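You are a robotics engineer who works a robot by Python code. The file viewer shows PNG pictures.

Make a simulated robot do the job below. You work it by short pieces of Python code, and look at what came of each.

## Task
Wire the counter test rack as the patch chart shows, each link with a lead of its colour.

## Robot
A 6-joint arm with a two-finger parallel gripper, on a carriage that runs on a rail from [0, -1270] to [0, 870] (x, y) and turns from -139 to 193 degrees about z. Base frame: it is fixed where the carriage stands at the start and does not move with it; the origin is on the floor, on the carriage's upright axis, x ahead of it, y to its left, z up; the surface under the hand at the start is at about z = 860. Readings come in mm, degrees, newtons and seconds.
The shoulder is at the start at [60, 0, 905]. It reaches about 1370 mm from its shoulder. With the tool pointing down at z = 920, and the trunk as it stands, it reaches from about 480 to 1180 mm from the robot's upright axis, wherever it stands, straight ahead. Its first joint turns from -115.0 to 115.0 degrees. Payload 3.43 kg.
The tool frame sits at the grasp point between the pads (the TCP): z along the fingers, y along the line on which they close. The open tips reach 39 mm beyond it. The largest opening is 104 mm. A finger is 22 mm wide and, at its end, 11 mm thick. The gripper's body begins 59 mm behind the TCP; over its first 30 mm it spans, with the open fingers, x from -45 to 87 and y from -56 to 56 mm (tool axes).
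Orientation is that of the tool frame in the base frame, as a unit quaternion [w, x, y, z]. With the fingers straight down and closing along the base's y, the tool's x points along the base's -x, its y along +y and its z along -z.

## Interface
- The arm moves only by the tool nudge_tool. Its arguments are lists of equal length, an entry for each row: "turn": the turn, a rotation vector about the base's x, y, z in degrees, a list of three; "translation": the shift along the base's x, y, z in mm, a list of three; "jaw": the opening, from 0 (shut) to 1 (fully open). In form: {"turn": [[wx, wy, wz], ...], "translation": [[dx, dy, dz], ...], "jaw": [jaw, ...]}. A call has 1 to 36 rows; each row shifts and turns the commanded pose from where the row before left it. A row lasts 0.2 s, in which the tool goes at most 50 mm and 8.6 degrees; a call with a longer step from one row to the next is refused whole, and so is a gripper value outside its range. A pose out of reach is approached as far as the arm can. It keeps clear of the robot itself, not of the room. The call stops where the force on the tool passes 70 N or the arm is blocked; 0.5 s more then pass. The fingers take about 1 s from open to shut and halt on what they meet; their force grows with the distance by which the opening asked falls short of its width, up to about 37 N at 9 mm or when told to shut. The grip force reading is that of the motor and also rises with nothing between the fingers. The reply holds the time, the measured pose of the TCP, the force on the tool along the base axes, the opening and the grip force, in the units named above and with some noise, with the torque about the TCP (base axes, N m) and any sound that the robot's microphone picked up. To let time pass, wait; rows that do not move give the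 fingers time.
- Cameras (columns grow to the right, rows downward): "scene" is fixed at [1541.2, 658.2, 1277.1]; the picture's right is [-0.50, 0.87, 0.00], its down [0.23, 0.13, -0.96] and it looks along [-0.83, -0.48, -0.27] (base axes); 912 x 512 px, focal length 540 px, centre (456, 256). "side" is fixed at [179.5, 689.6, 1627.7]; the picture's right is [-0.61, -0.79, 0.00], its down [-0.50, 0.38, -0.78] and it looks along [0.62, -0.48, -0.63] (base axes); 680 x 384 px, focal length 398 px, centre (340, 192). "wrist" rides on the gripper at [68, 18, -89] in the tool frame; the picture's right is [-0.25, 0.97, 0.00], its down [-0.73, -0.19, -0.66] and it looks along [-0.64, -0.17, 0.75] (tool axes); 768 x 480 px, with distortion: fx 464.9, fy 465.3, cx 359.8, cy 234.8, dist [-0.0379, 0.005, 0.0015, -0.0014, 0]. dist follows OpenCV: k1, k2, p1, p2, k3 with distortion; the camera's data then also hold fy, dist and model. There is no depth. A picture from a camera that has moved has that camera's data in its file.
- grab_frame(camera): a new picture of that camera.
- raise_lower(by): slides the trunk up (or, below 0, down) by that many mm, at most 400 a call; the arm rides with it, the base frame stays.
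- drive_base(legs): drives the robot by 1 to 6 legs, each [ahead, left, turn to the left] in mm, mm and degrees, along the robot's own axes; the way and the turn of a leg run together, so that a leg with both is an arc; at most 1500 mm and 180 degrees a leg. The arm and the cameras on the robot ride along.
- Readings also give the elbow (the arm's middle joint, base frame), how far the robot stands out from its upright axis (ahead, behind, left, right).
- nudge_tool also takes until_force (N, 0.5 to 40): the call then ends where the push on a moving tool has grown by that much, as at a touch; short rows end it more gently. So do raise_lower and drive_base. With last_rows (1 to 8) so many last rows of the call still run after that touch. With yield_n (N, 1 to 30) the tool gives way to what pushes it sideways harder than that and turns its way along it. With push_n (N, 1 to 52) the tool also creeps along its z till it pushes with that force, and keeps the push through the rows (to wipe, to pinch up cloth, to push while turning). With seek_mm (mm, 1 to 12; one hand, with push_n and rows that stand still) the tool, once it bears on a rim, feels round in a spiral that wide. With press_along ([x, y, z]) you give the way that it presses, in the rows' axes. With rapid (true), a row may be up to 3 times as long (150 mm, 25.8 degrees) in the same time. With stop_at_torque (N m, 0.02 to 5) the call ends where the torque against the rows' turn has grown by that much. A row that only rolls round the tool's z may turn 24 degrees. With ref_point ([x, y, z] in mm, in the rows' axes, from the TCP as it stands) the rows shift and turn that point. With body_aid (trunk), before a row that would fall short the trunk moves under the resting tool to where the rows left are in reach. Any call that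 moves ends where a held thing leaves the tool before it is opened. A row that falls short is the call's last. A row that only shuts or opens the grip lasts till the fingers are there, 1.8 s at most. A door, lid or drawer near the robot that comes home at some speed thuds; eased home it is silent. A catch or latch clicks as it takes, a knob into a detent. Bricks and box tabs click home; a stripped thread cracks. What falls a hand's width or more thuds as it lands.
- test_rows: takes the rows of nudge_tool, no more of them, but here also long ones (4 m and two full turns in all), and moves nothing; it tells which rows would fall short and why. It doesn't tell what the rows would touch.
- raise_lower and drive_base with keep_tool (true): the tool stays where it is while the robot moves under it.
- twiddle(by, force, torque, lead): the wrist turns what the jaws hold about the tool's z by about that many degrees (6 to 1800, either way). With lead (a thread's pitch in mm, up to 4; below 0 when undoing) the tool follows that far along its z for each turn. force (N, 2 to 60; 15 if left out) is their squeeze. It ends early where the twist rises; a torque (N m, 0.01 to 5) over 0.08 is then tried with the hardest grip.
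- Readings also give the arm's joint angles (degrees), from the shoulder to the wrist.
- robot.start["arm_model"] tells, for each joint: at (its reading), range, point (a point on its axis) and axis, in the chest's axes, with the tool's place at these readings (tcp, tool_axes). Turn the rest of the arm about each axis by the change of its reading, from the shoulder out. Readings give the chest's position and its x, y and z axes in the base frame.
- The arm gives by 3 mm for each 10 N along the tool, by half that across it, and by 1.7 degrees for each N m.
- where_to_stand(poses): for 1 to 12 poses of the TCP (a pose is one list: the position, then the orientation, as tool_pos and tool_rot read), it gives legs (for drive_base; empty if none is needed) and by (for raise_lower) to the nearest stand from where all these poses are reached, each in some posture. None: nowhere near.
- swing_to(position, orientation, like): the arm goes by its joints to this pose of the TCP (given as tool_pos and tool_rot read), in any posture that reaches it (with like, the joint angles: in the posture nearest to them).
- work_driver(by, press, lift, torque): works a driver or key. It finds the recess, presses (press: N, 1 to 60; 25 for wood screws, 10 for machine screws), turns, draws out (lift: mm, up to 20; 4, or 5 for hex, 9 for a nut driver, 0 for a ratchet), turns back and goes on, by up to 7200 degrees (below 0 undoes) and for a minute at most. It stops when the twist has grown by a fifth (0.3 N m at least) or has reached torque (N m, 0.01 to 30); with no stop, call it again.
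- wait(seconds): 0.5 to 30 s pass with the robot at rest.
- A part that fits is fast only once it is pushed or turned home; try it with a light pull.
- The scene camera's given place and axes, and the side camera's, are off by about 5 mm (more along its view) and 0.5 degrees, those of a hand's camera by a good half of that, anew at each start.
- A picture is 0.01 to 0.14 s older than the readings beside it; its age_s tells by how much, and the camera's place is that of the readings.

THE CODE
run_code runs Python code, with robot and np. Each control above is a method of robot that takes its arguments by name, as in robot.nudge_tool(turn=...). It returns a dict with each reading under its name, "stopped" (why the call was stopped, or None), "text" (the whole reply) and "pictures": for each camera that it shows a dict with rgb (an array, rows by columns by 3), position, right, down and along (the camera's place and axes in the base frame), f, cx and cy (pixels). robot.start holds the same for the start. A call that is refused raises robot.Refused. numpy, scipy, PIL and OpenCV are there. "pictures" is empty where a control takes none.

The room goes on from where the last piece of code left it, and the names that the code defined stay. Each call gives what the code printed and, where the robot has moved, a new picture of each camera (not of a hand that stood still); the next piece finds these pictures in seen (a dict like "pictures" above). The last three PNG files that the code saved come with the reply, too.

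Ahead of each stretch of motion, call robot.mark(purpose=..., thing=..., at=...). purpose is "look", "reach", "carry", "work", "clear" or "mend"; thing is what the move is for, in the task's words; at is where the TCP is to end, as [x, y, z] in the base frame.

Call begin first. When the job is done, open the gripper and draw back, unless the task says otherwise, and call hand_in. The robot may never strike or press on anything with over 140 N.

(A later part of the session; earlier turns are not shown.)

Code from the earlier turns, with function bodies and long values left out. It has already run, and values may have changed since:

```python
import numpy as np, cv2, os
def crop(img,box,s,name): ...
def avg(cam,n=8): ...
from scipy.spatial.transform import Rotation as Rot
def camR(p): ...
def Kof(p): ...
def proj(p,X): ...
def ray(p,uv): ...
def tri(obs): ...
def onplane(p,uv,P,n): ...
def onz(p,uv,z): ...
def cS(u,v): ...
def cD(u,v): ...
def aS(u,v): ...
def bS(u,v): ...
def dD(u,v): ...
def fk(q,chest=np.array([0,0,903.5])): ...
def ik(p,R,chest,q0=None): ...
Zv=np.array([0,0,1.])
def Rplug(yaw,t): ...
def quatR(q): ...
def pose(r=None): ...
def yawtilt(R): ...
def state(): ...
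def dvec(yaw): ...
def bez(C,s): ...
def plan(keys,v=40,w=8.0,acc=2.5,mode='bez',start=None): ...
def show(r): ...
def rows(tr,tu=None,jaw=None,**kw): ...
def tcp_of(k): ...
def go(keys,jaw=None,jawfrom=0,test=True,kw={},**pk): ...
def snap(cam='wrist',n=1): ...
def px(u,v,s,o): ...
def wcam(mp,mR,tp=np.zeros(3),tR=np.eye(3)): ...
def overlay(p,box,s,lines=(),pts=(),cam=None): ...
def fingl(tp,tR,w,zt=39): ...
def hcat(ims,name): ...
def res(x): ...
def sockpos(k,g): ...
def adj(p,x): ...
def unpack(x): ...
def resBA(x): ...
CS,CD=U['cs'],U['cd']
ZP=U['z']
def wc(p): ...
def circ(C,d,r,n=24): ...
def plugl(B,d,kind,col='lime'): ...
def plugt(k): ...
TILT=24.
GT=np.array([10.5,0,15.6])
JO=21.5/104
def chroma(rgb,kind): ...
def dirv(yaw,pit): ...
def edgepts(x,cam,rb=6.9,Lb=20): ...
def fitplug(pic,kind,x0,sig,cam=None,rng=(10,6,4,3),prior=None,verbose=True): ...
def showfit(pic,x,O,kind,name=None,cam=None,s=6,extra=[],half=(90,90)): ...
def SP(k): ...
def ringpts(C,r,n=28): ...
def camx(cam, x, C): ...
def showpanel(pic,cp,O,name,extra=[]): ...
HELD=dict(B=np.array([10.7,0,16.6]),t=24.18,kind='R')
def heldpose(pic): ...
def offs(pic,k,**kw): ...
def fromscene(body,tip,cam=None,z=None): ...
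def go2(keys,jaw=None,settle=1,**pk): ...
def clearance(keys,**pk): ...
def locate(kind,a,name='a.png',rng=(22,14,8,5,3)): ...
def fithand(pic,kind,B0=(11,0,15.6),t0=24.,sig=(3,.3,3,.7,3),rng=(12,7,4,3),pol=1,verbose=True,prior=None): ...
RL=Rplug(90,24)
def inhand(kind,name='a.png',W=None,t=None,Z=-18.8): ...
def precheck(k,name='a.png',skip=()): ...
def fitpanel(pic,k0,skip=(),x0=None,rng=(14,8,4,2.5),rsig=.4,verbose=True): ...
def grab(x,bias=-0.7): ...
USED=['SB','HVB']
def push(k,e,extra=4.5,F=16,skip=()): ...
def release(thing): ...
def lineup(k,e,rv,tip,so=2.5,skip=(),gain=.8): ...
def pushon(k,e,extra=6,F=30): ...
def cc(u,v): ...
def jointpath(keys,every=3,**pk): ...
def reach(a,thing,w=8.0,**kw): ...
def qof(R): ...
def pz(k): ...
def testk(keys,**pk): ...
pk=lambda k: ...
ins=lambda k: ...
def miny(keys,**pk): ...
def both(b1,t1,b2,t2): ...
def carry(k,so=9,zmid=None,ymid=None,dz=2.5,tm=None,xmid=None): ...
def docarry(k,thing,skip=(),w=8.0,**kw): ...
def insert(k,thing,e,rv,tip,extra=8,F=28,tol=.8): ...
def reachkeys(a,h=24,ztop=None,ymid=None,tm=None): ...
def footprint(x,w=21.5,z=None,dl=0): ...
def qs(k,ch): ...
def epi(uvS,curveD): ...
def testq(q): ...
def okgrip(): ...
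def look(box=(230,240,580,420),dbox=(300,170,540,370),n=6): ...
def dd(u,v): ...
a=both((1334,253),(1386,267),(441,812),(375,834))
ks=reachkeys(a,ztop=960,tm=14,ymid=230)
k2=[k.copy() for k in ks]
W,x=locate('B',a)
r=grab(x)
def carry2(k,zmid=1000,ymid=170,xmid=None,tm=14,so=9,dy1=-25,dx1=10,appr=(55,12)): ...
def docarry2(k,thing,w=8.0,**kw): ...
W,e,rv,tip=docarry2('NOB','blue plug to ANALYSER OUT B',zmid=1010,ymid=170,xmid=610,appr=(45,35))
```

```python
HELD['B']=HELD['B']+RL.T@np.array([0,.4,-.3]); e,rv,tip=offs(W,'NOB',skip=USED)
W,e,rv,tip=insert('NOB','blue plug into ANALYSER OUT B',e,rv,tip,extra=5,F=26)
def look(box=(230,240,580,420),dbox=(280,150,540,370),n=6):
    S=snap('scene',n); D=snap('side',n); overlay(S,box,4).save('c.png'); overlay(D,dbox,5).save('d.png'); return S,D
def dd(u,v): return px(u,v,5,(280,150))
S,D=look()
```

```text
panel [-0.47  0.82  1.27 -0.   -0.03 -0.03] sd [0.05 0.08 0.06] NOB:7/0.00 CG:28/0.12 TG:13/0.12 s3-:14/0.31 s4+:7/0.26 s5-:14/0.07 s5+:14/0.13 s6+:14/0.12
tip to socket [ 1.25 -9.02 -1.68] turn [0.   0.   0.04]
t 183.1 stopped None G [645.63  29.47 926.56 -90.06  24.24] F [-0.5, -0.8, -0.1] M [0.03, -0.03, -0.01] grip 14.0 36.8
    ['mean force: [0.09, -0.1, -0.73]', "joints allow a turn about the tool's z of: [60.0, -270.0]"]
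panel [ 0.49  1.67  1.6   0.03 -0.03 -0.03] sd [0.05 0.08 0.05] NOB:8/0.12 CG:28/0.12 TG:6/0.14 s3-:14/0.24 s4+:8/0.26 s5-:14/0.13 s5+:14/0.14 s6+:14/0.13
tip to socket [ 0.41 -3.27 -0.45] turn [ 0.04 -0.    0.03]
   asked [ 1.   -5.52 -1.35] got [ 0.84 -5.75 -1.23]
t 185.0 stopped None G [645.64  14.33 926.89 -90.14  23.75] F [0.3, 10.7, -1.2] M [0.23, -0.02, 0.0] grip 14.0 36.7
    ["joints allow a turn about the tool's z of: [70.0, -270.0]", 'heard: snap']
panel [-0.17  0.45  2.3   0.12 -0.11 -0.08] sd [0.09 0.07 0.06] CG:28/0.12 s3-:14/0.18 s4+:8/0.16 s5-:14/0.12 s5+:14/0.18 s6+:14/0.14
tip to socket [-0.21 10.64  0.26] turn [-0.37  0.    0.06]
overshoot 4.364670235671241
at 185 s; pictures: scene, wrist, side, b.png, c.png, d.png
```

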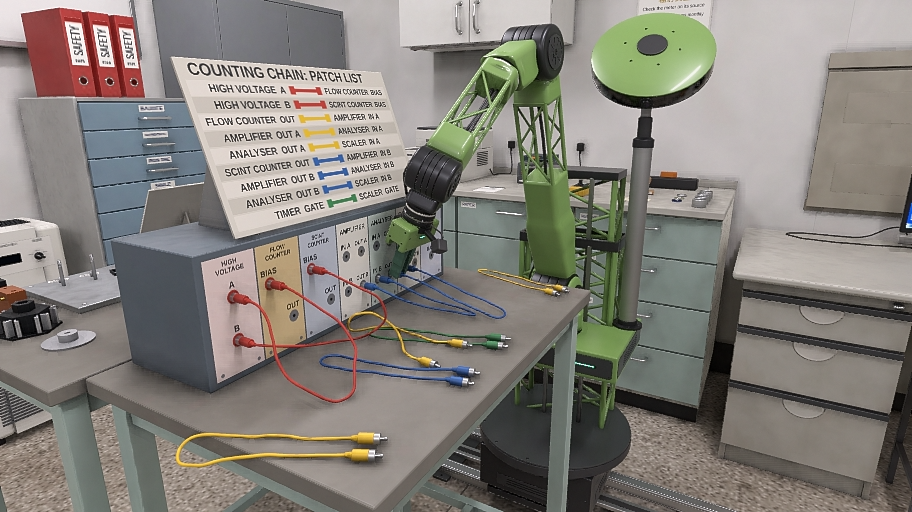

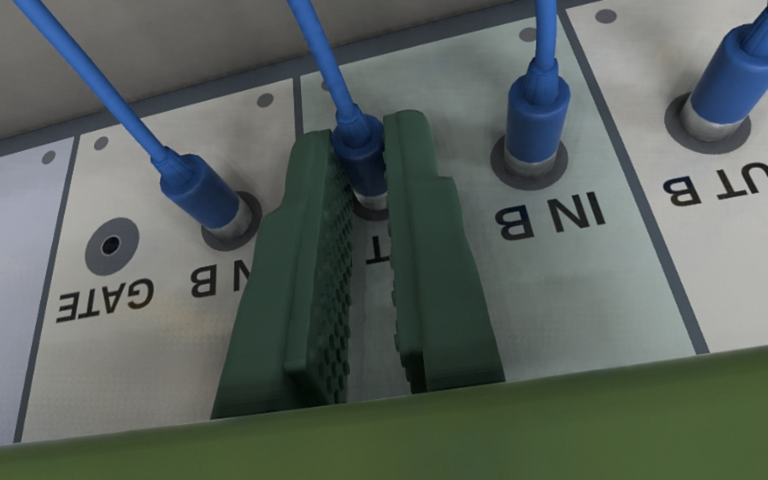

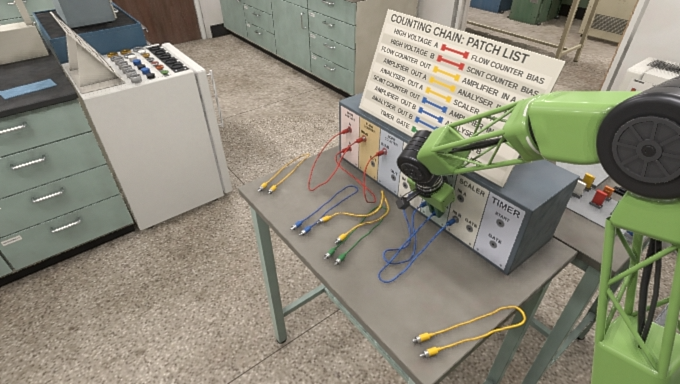

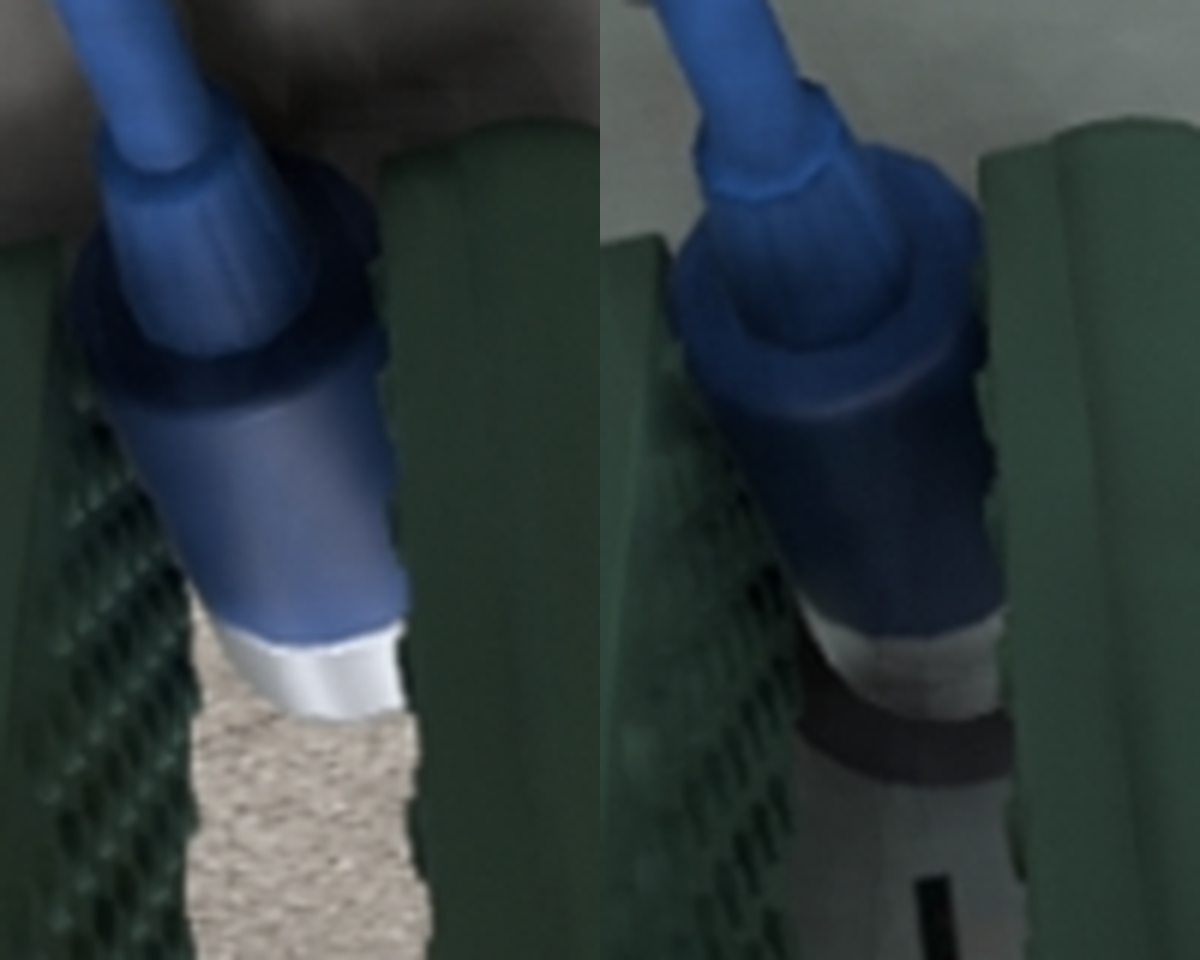

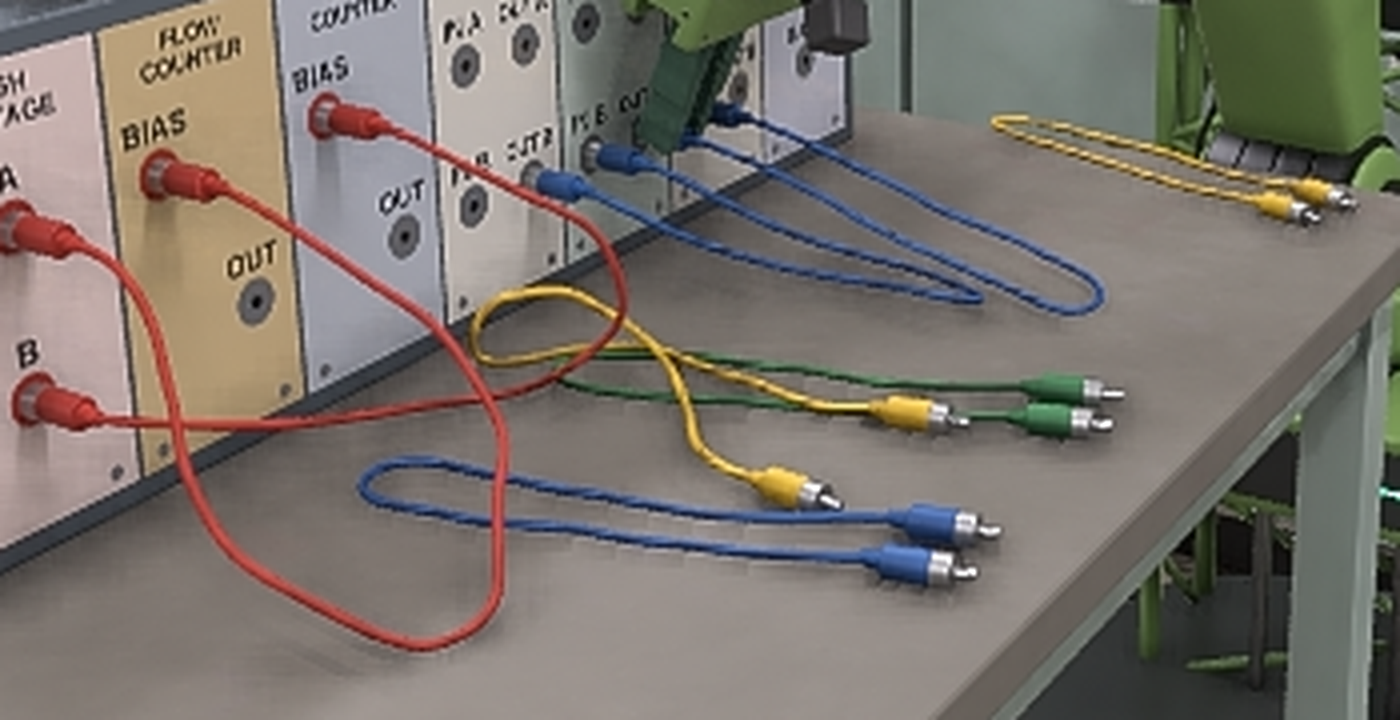

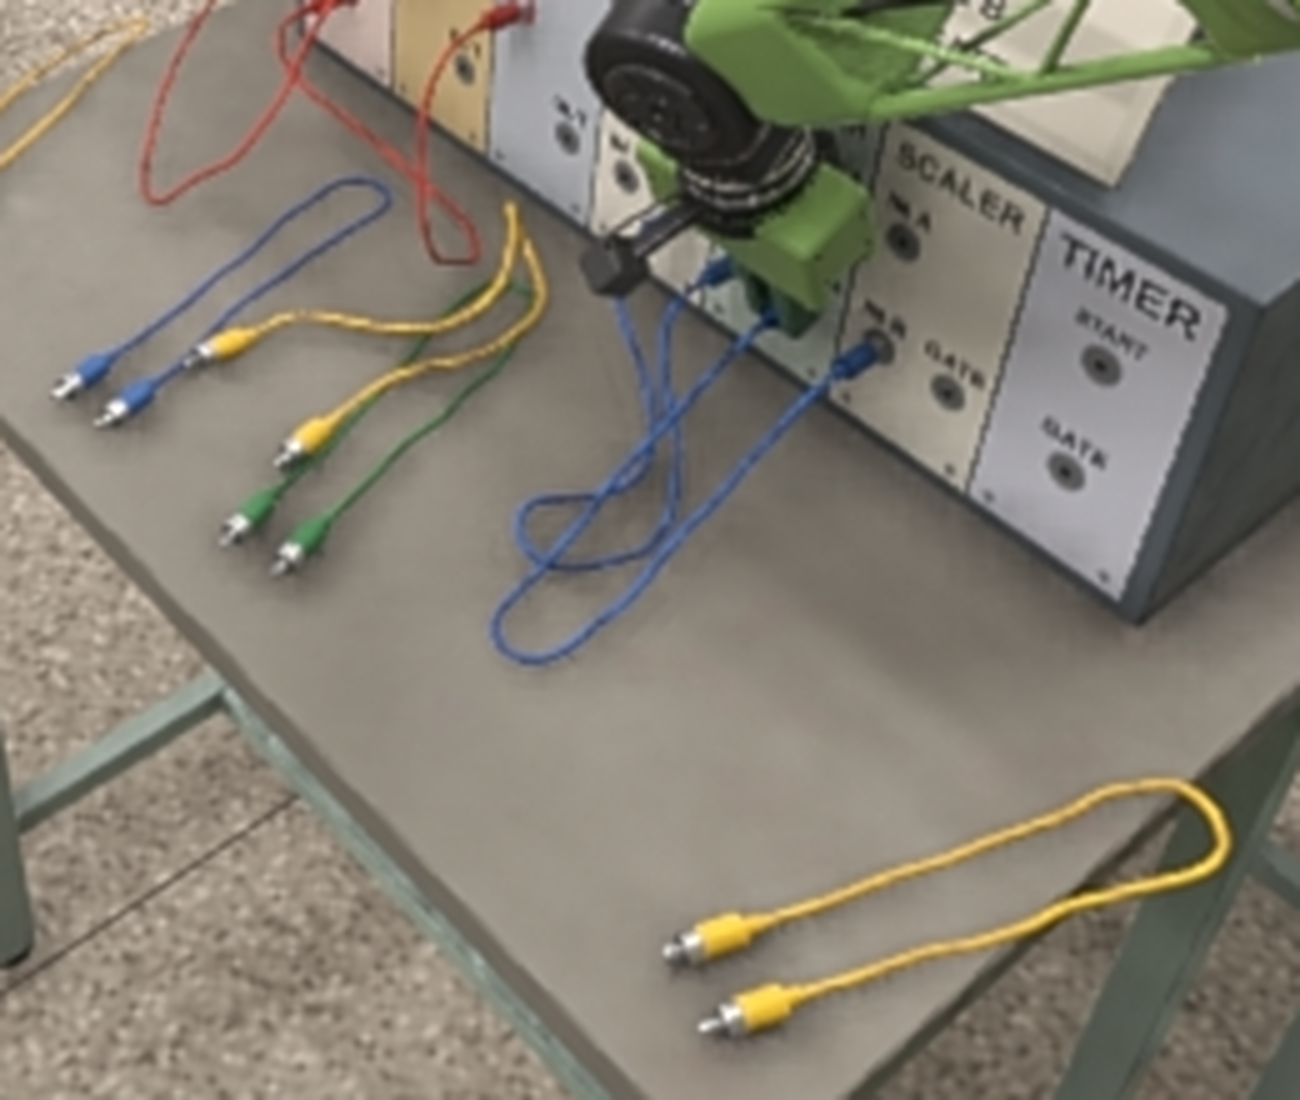

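```python
USED.append('NOB')
a=both((781,487),(842,504),(230,343),(186,365)); b=both((908,413),(970,422),(312,435),(276,467)); print(a,b)
release('blue plug in ANALYSER OUT B')
ks=reachkeys(a,ztop=975,ymid=235,tm=18); ks[3]=np.r_[ks[4][:2]+55*dvec(a[2])[:2],ks[4][2]+25,a[2],TILT]
tr,tu,PP,RR=plan(ks); print(np.array([p+R.apply([72,18,-89]) for p,R in zip(PP,RR)])[-9:].round(0)); print(miny(ks).round(0))
robot.mark(purpose='reach',thing='first plug of a yellow lead',at=tcp_of([a[0],a[1],ZP,a[2],TILT]))
r=go2(ks); assert r; print(r['joint angles'])
W,x=locate('Y',a)
overlay(W,(250,0,500,220),5,footprint(x),cam=wc(W)).save('b.png')
```

```text
[860.64 202.22  89.24] [859.98 203.65  88.86] z 865.6 [0.37, 0.21]
[775.31 212.5  100.79] [776.   212.63 103.08] z 866.0 [0.0, 0.0]
[860.31 202.94  88.99] [775.66 212.57 102.28]
t 186.0 stopped None G [646.16  14.65 926.38 -90.05  24.  ] F [0.1, 0.0, -0.6] M [0.01, -0.01, 0.04] grip 21.4 0.1
    ["joints allow a turn about the tool's z of: [60.0, -270.0]"]
[[ 706.  168. 1030.]
 [ 723.  162. 1025.]
 [ 741.  155. 1018.]
 [ 761.  149. 1011.]
 [ 782.  142. 1003.]
 [ 804.  135.  992.]
 [ 828.  123.  978.]
 [ 840.  107.  964.]
 [ 840.  100.  960.]]
[ -8.  -5.   9.  32.  48.  60.  71.  78.  84.  91.  98. 106. 106. 105. 103. 101.  99.  96.  93.  90.  87.  83.  79.  73.  63.  46.  39.]
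26 rows; test: every row is in reach
t 191.5 stopped None G [860.9  199.74 887.16  89.31  24.26] F [0.2, 1.6, 0.3] M [0.0, 0.02, 0.01] grip 21.4 0.0
    ["joints allow a turn about the tool's z of: [270.0, -60.0]"]
[2.9, 29.7, 0.0, 91.4, 27.6, 62.4, -105.5]
fit [859.2  204.25 867.27  84.5    0.86] sd [0.08 0.47 0.4  0.3  0.37] n 52 of 52 med res 0.255
at 192 s; pictures: scene, wrist, side, a.png, b.png
```

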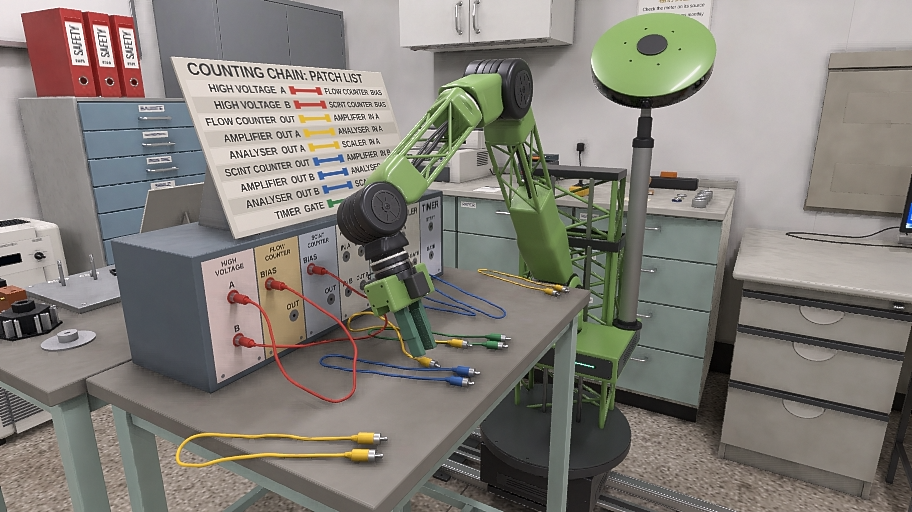

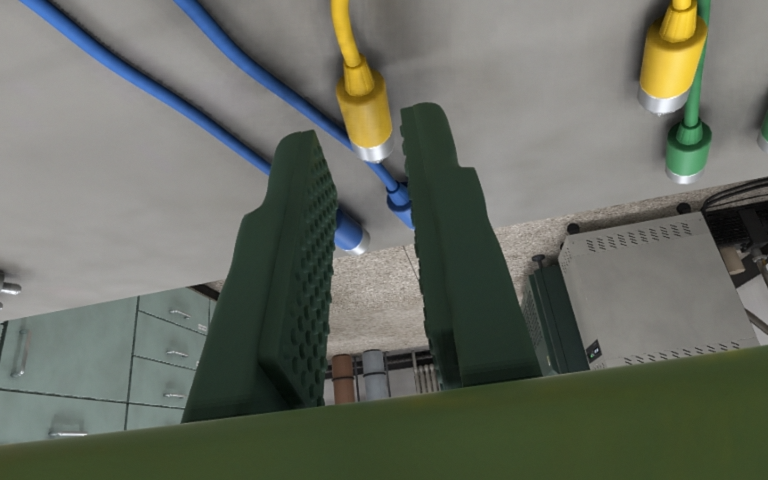

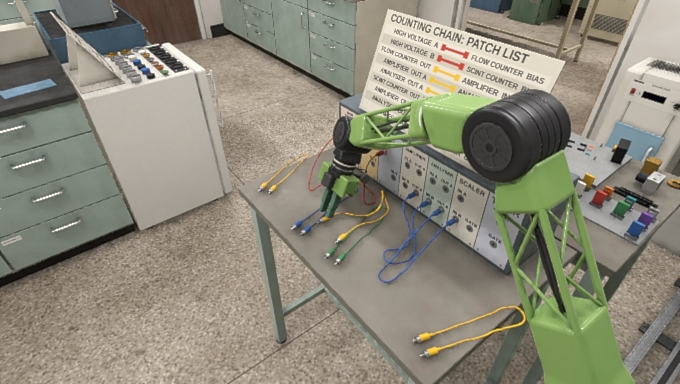

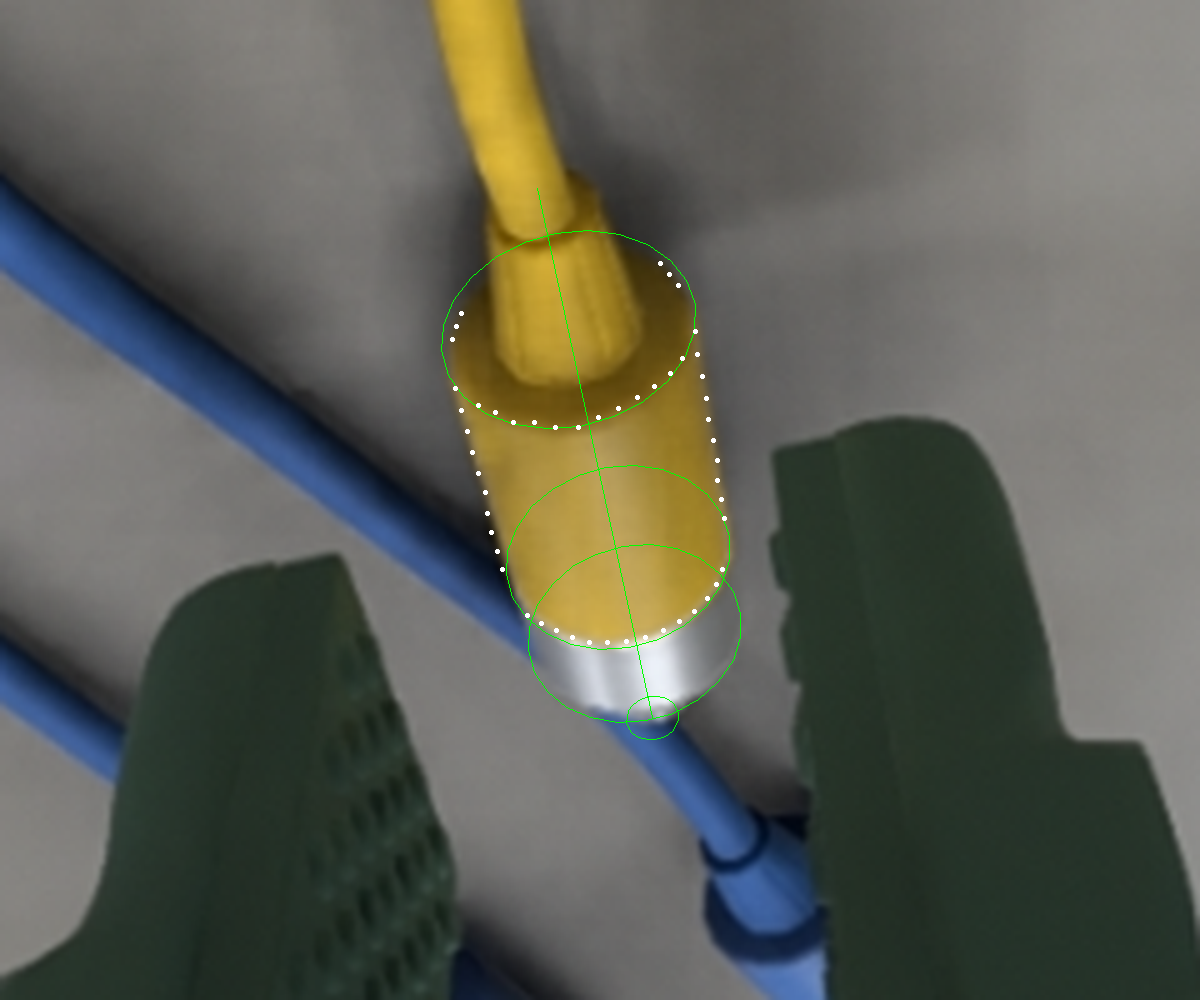

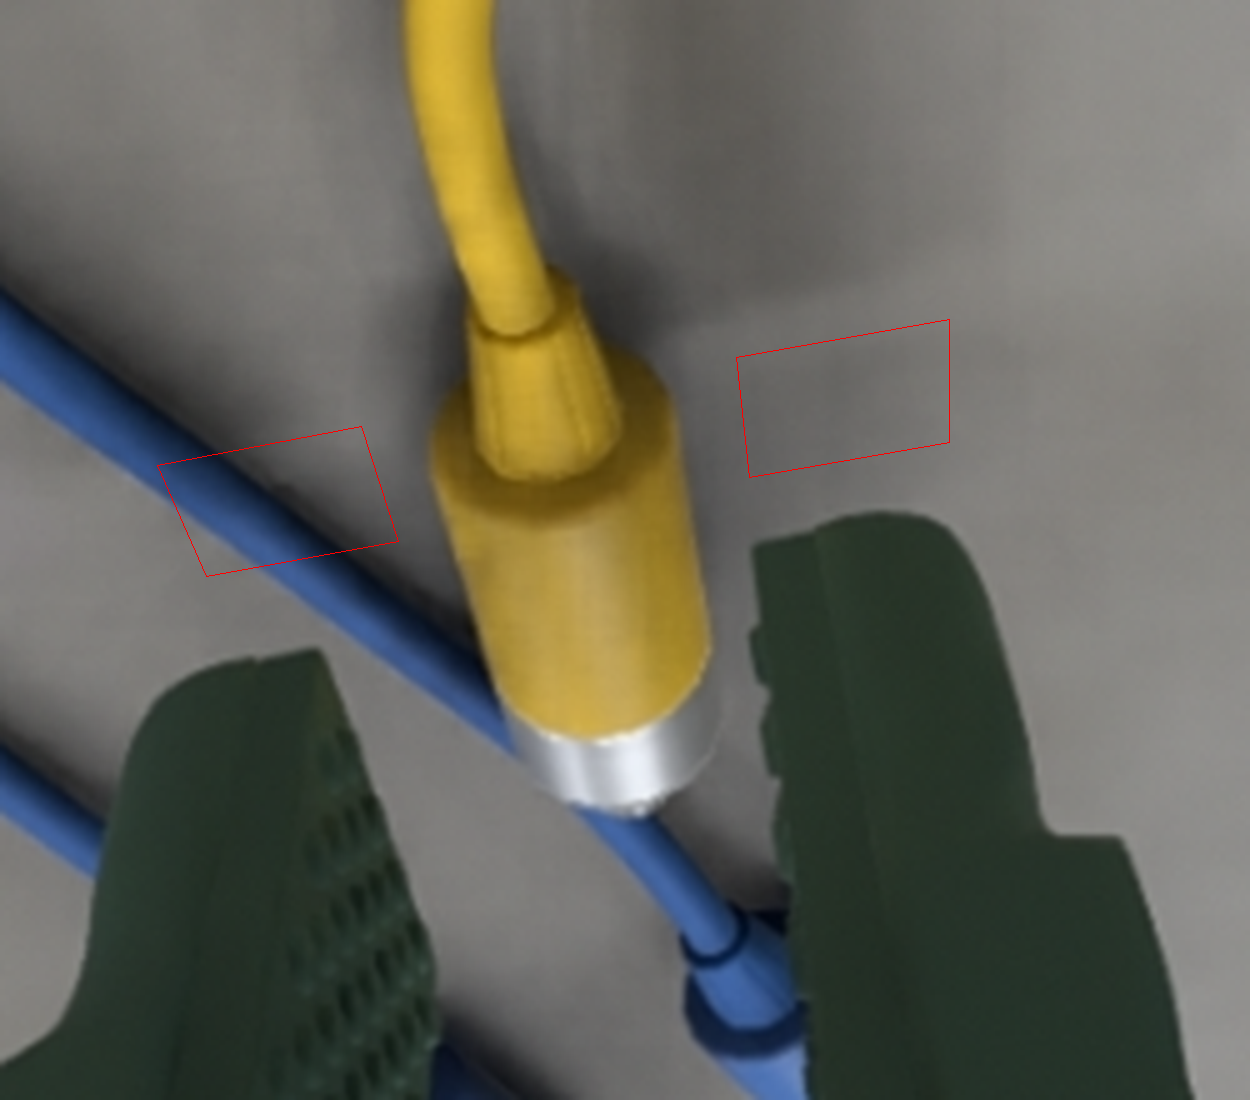

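```python
import inspect
print(state(), x)
W=snap('wrist',2)
overlay(W,(0,0,768,480),1.5).save('a.png')
S,D=look()
```

```text
[860.9  199.74 887.16  89.31  24.26] [859.2  204.25 867.27  84.5    0.86]
at 192 s; pictures: a.png, c.png, d.png
```

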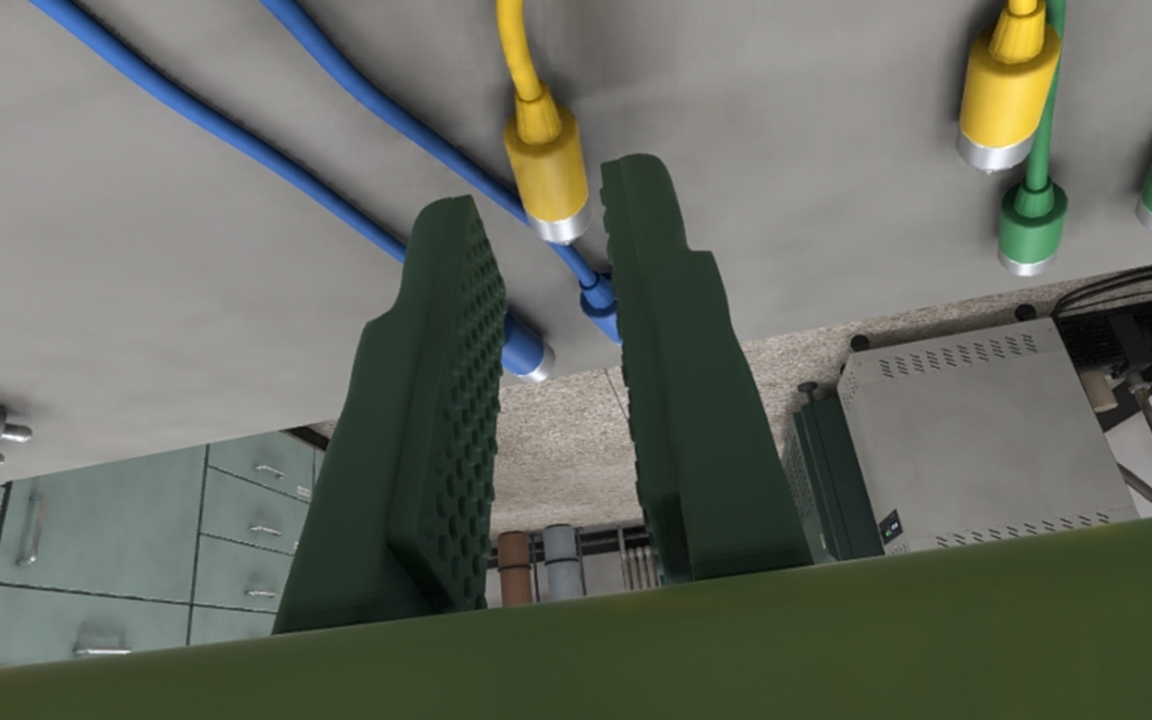

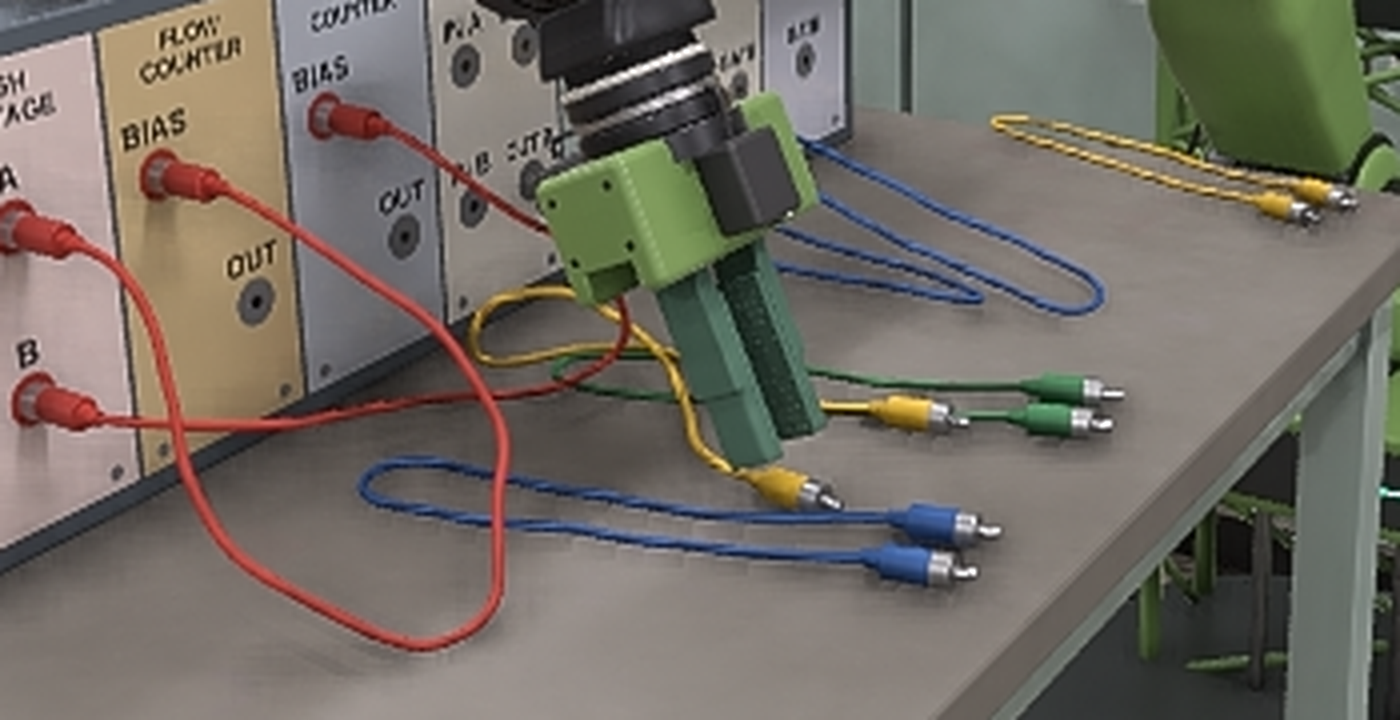

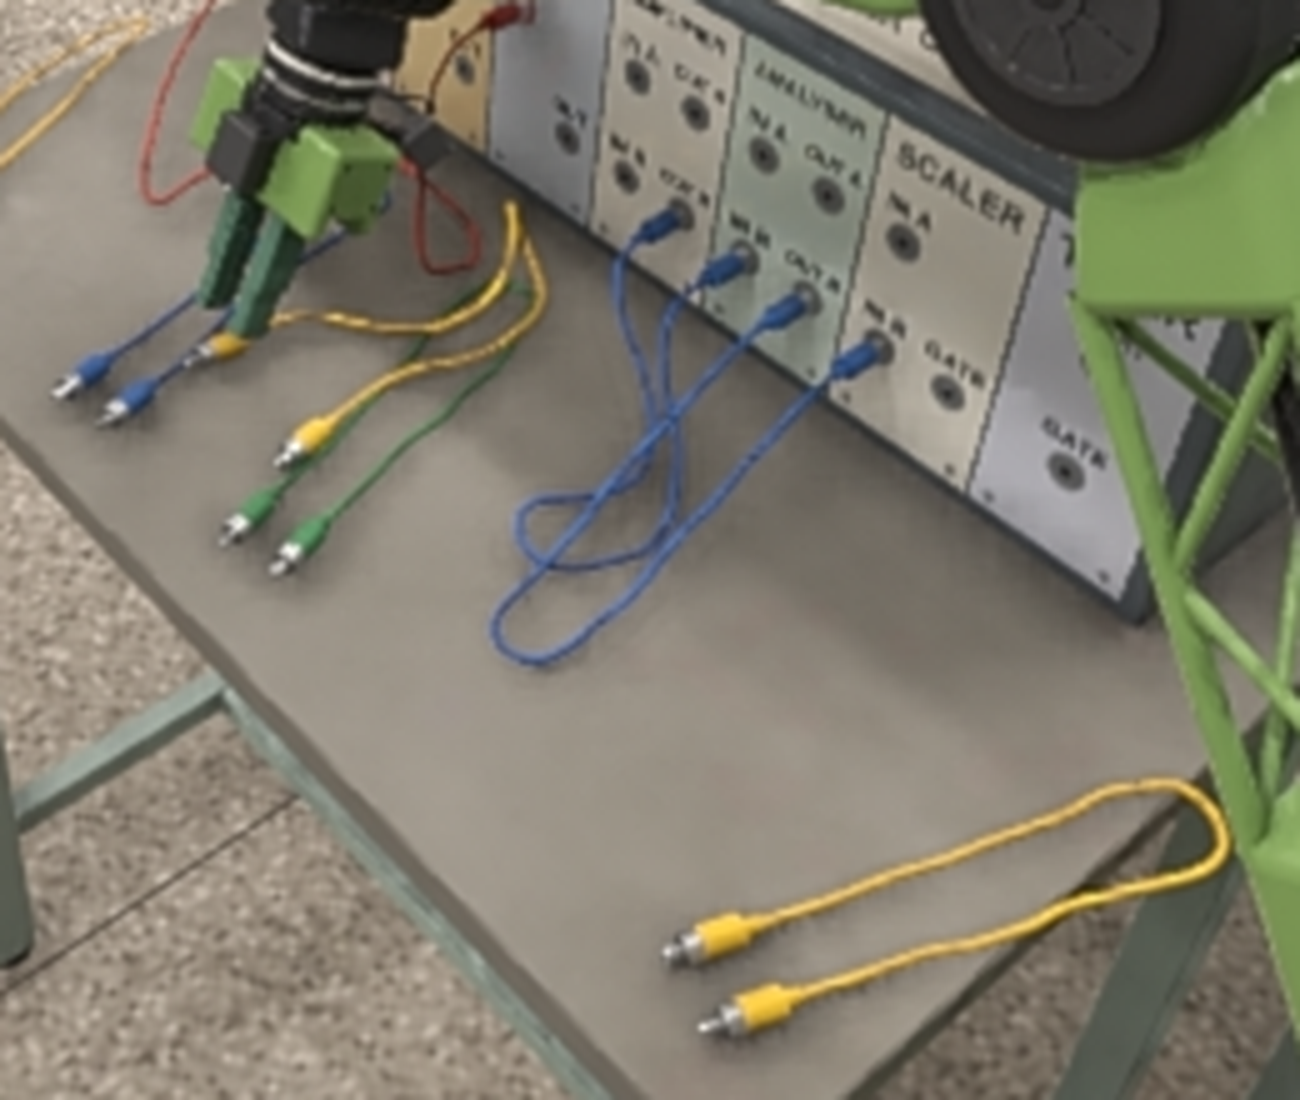

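```python
g=state(); d=dvec(x[3]); l=np.cross(Zv,d)
tgt=np.r_[x[:2],x[2]+5.2]+1.5*d+1*l
dl=tgt-g[:3]; print(dl)
rv=np.degrees(Rot.from_matrix(Rplug(x[3],TILT)@pose()[1].T).as_rotvec())
w=np.array([3,3,2,1.]); w/=w.sum()
tr=[[dl[0]*k,dl[1]*k,dl[2]/4] for k in w]+[list(l*4)]*3+[[0,0,0]]
tu=[rv*k for k in w]+[np.zeros(3)]*4
robot.mark(purpose='reach',thing='yellow lead, first plug',at=(pose()[0]+dl+l*12).round(1).tolist())
p,R=pose(); r=rows(tr,tu,until_force=2.5,ref_point=(R@GT).tolist())
g=state(); print(g)
W,x=locate('Y',[g[0]+1,g[1],g[3]])
overlay(W,(250,40,480,260),4,footprint(np.r_[x[:4]]),cam=wc(W)).save('b.png')
```

```text
[ -2.54   6.1  -14.69]
t 193.3 stopped None G [845.89 205.31 874.67  84.27  24.12] F [-0.1, 1.3, 0.1] M [-0.01, 0.01, 0.0] grip 21.4 0.0
    ["joints allow a turn about the tool's z of: [270.0, -70.0]"]
[845.89 205.31 874.67  84.27  24.12]
fit [849.47 205.16 867.29  83.2    0.17] sd [0.12 0.36 0.28 0.26 0.3 ] n 50 of 52 med res 0.225
at 193 s; pictures: scene, wrist, side, a.png, b.png
```

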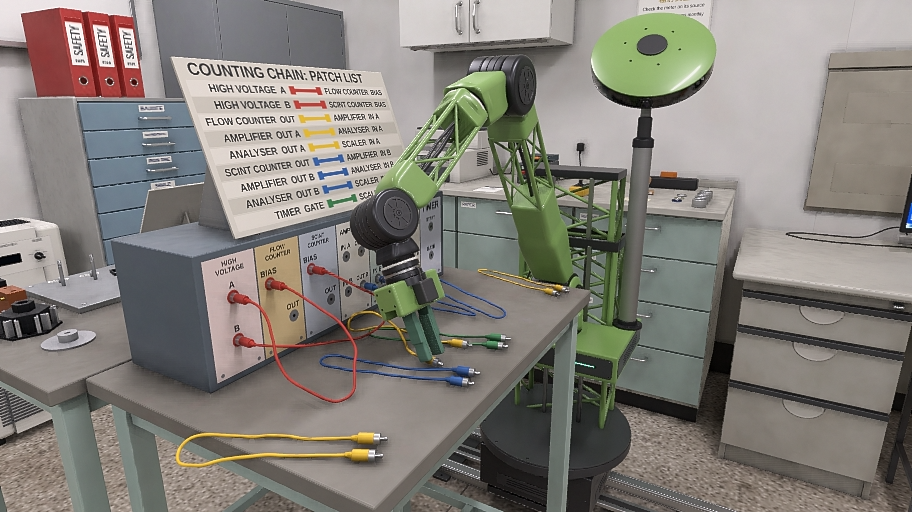

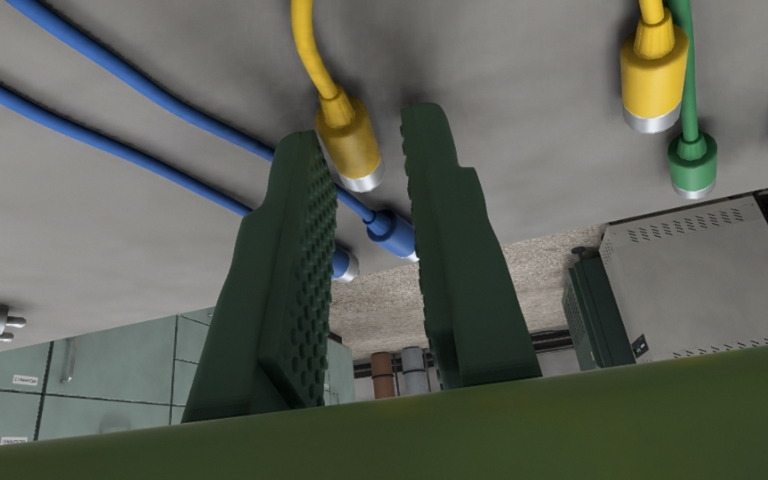

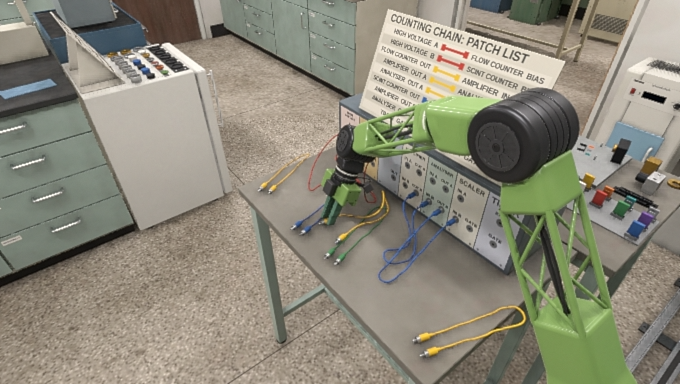

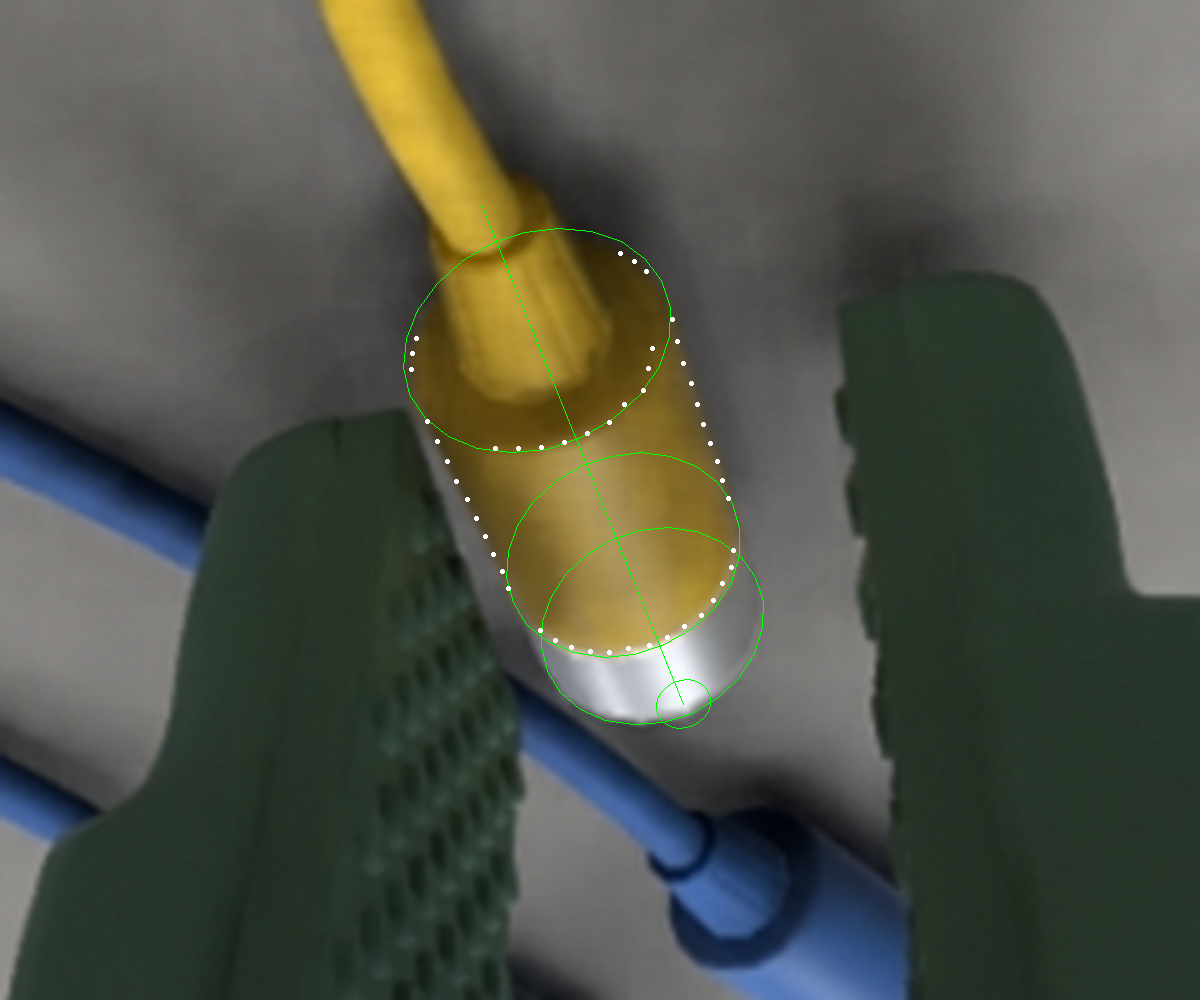

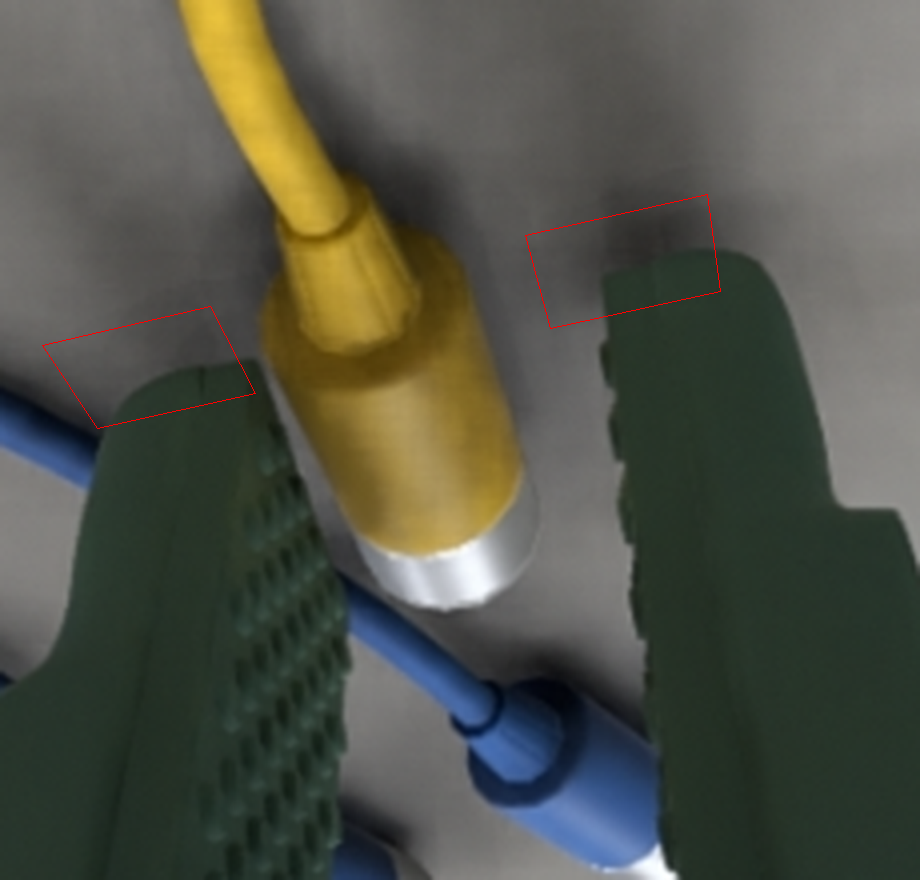

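```python
rv=np.degrees(Rot.from_matrix(Rplug(x[3],TILT)@pose()[1].T).as_rotvec())
tr=[[0,-.2,-2]]*2+[[0,0,-1.5]]*6+[[0,0,-.6],[0,0,-.7],[0,0,0]]
tu=[rv/2]*2+[np.zeros(3)]*9
p,R=pose()
r=rows(tr,tu,jaw=[JO]*8+[0]*3,until_force=2.5,last_rows=3,ref_point=(R@GT).tolist())
W=inhand('Y'); print(okgrip())
```

```text
t 196.3 stopped None G [846.88 204.5  867.76  83.08  24.4 ] F [1.0, 1.1, 5.9] M [0.03, 0.01, -0.02] grip 14.0 36.9
    ["joints allow a turn about the tool's z of: [270.0, -70.0]", 'a touch in row 6; it went on from row 9']
hand fit: lat -0.08 d -4.79 Z -19.14 yaw -0.18 t 25.42 sd [0.14 0.63 0.64 0.4  1.12] n 25 res 0.4
hand fit: lat -0.08 d -4.80 Z -18.94 yaw -0.17 t 24.54 sd [0.06 0.26 0.17 0.28 0.24] n 25 res 0.56
[11.91  0.05 15.43] 24.54 -4.6
True
at 196 s; pictures: scene, wrist, side, a.png
```

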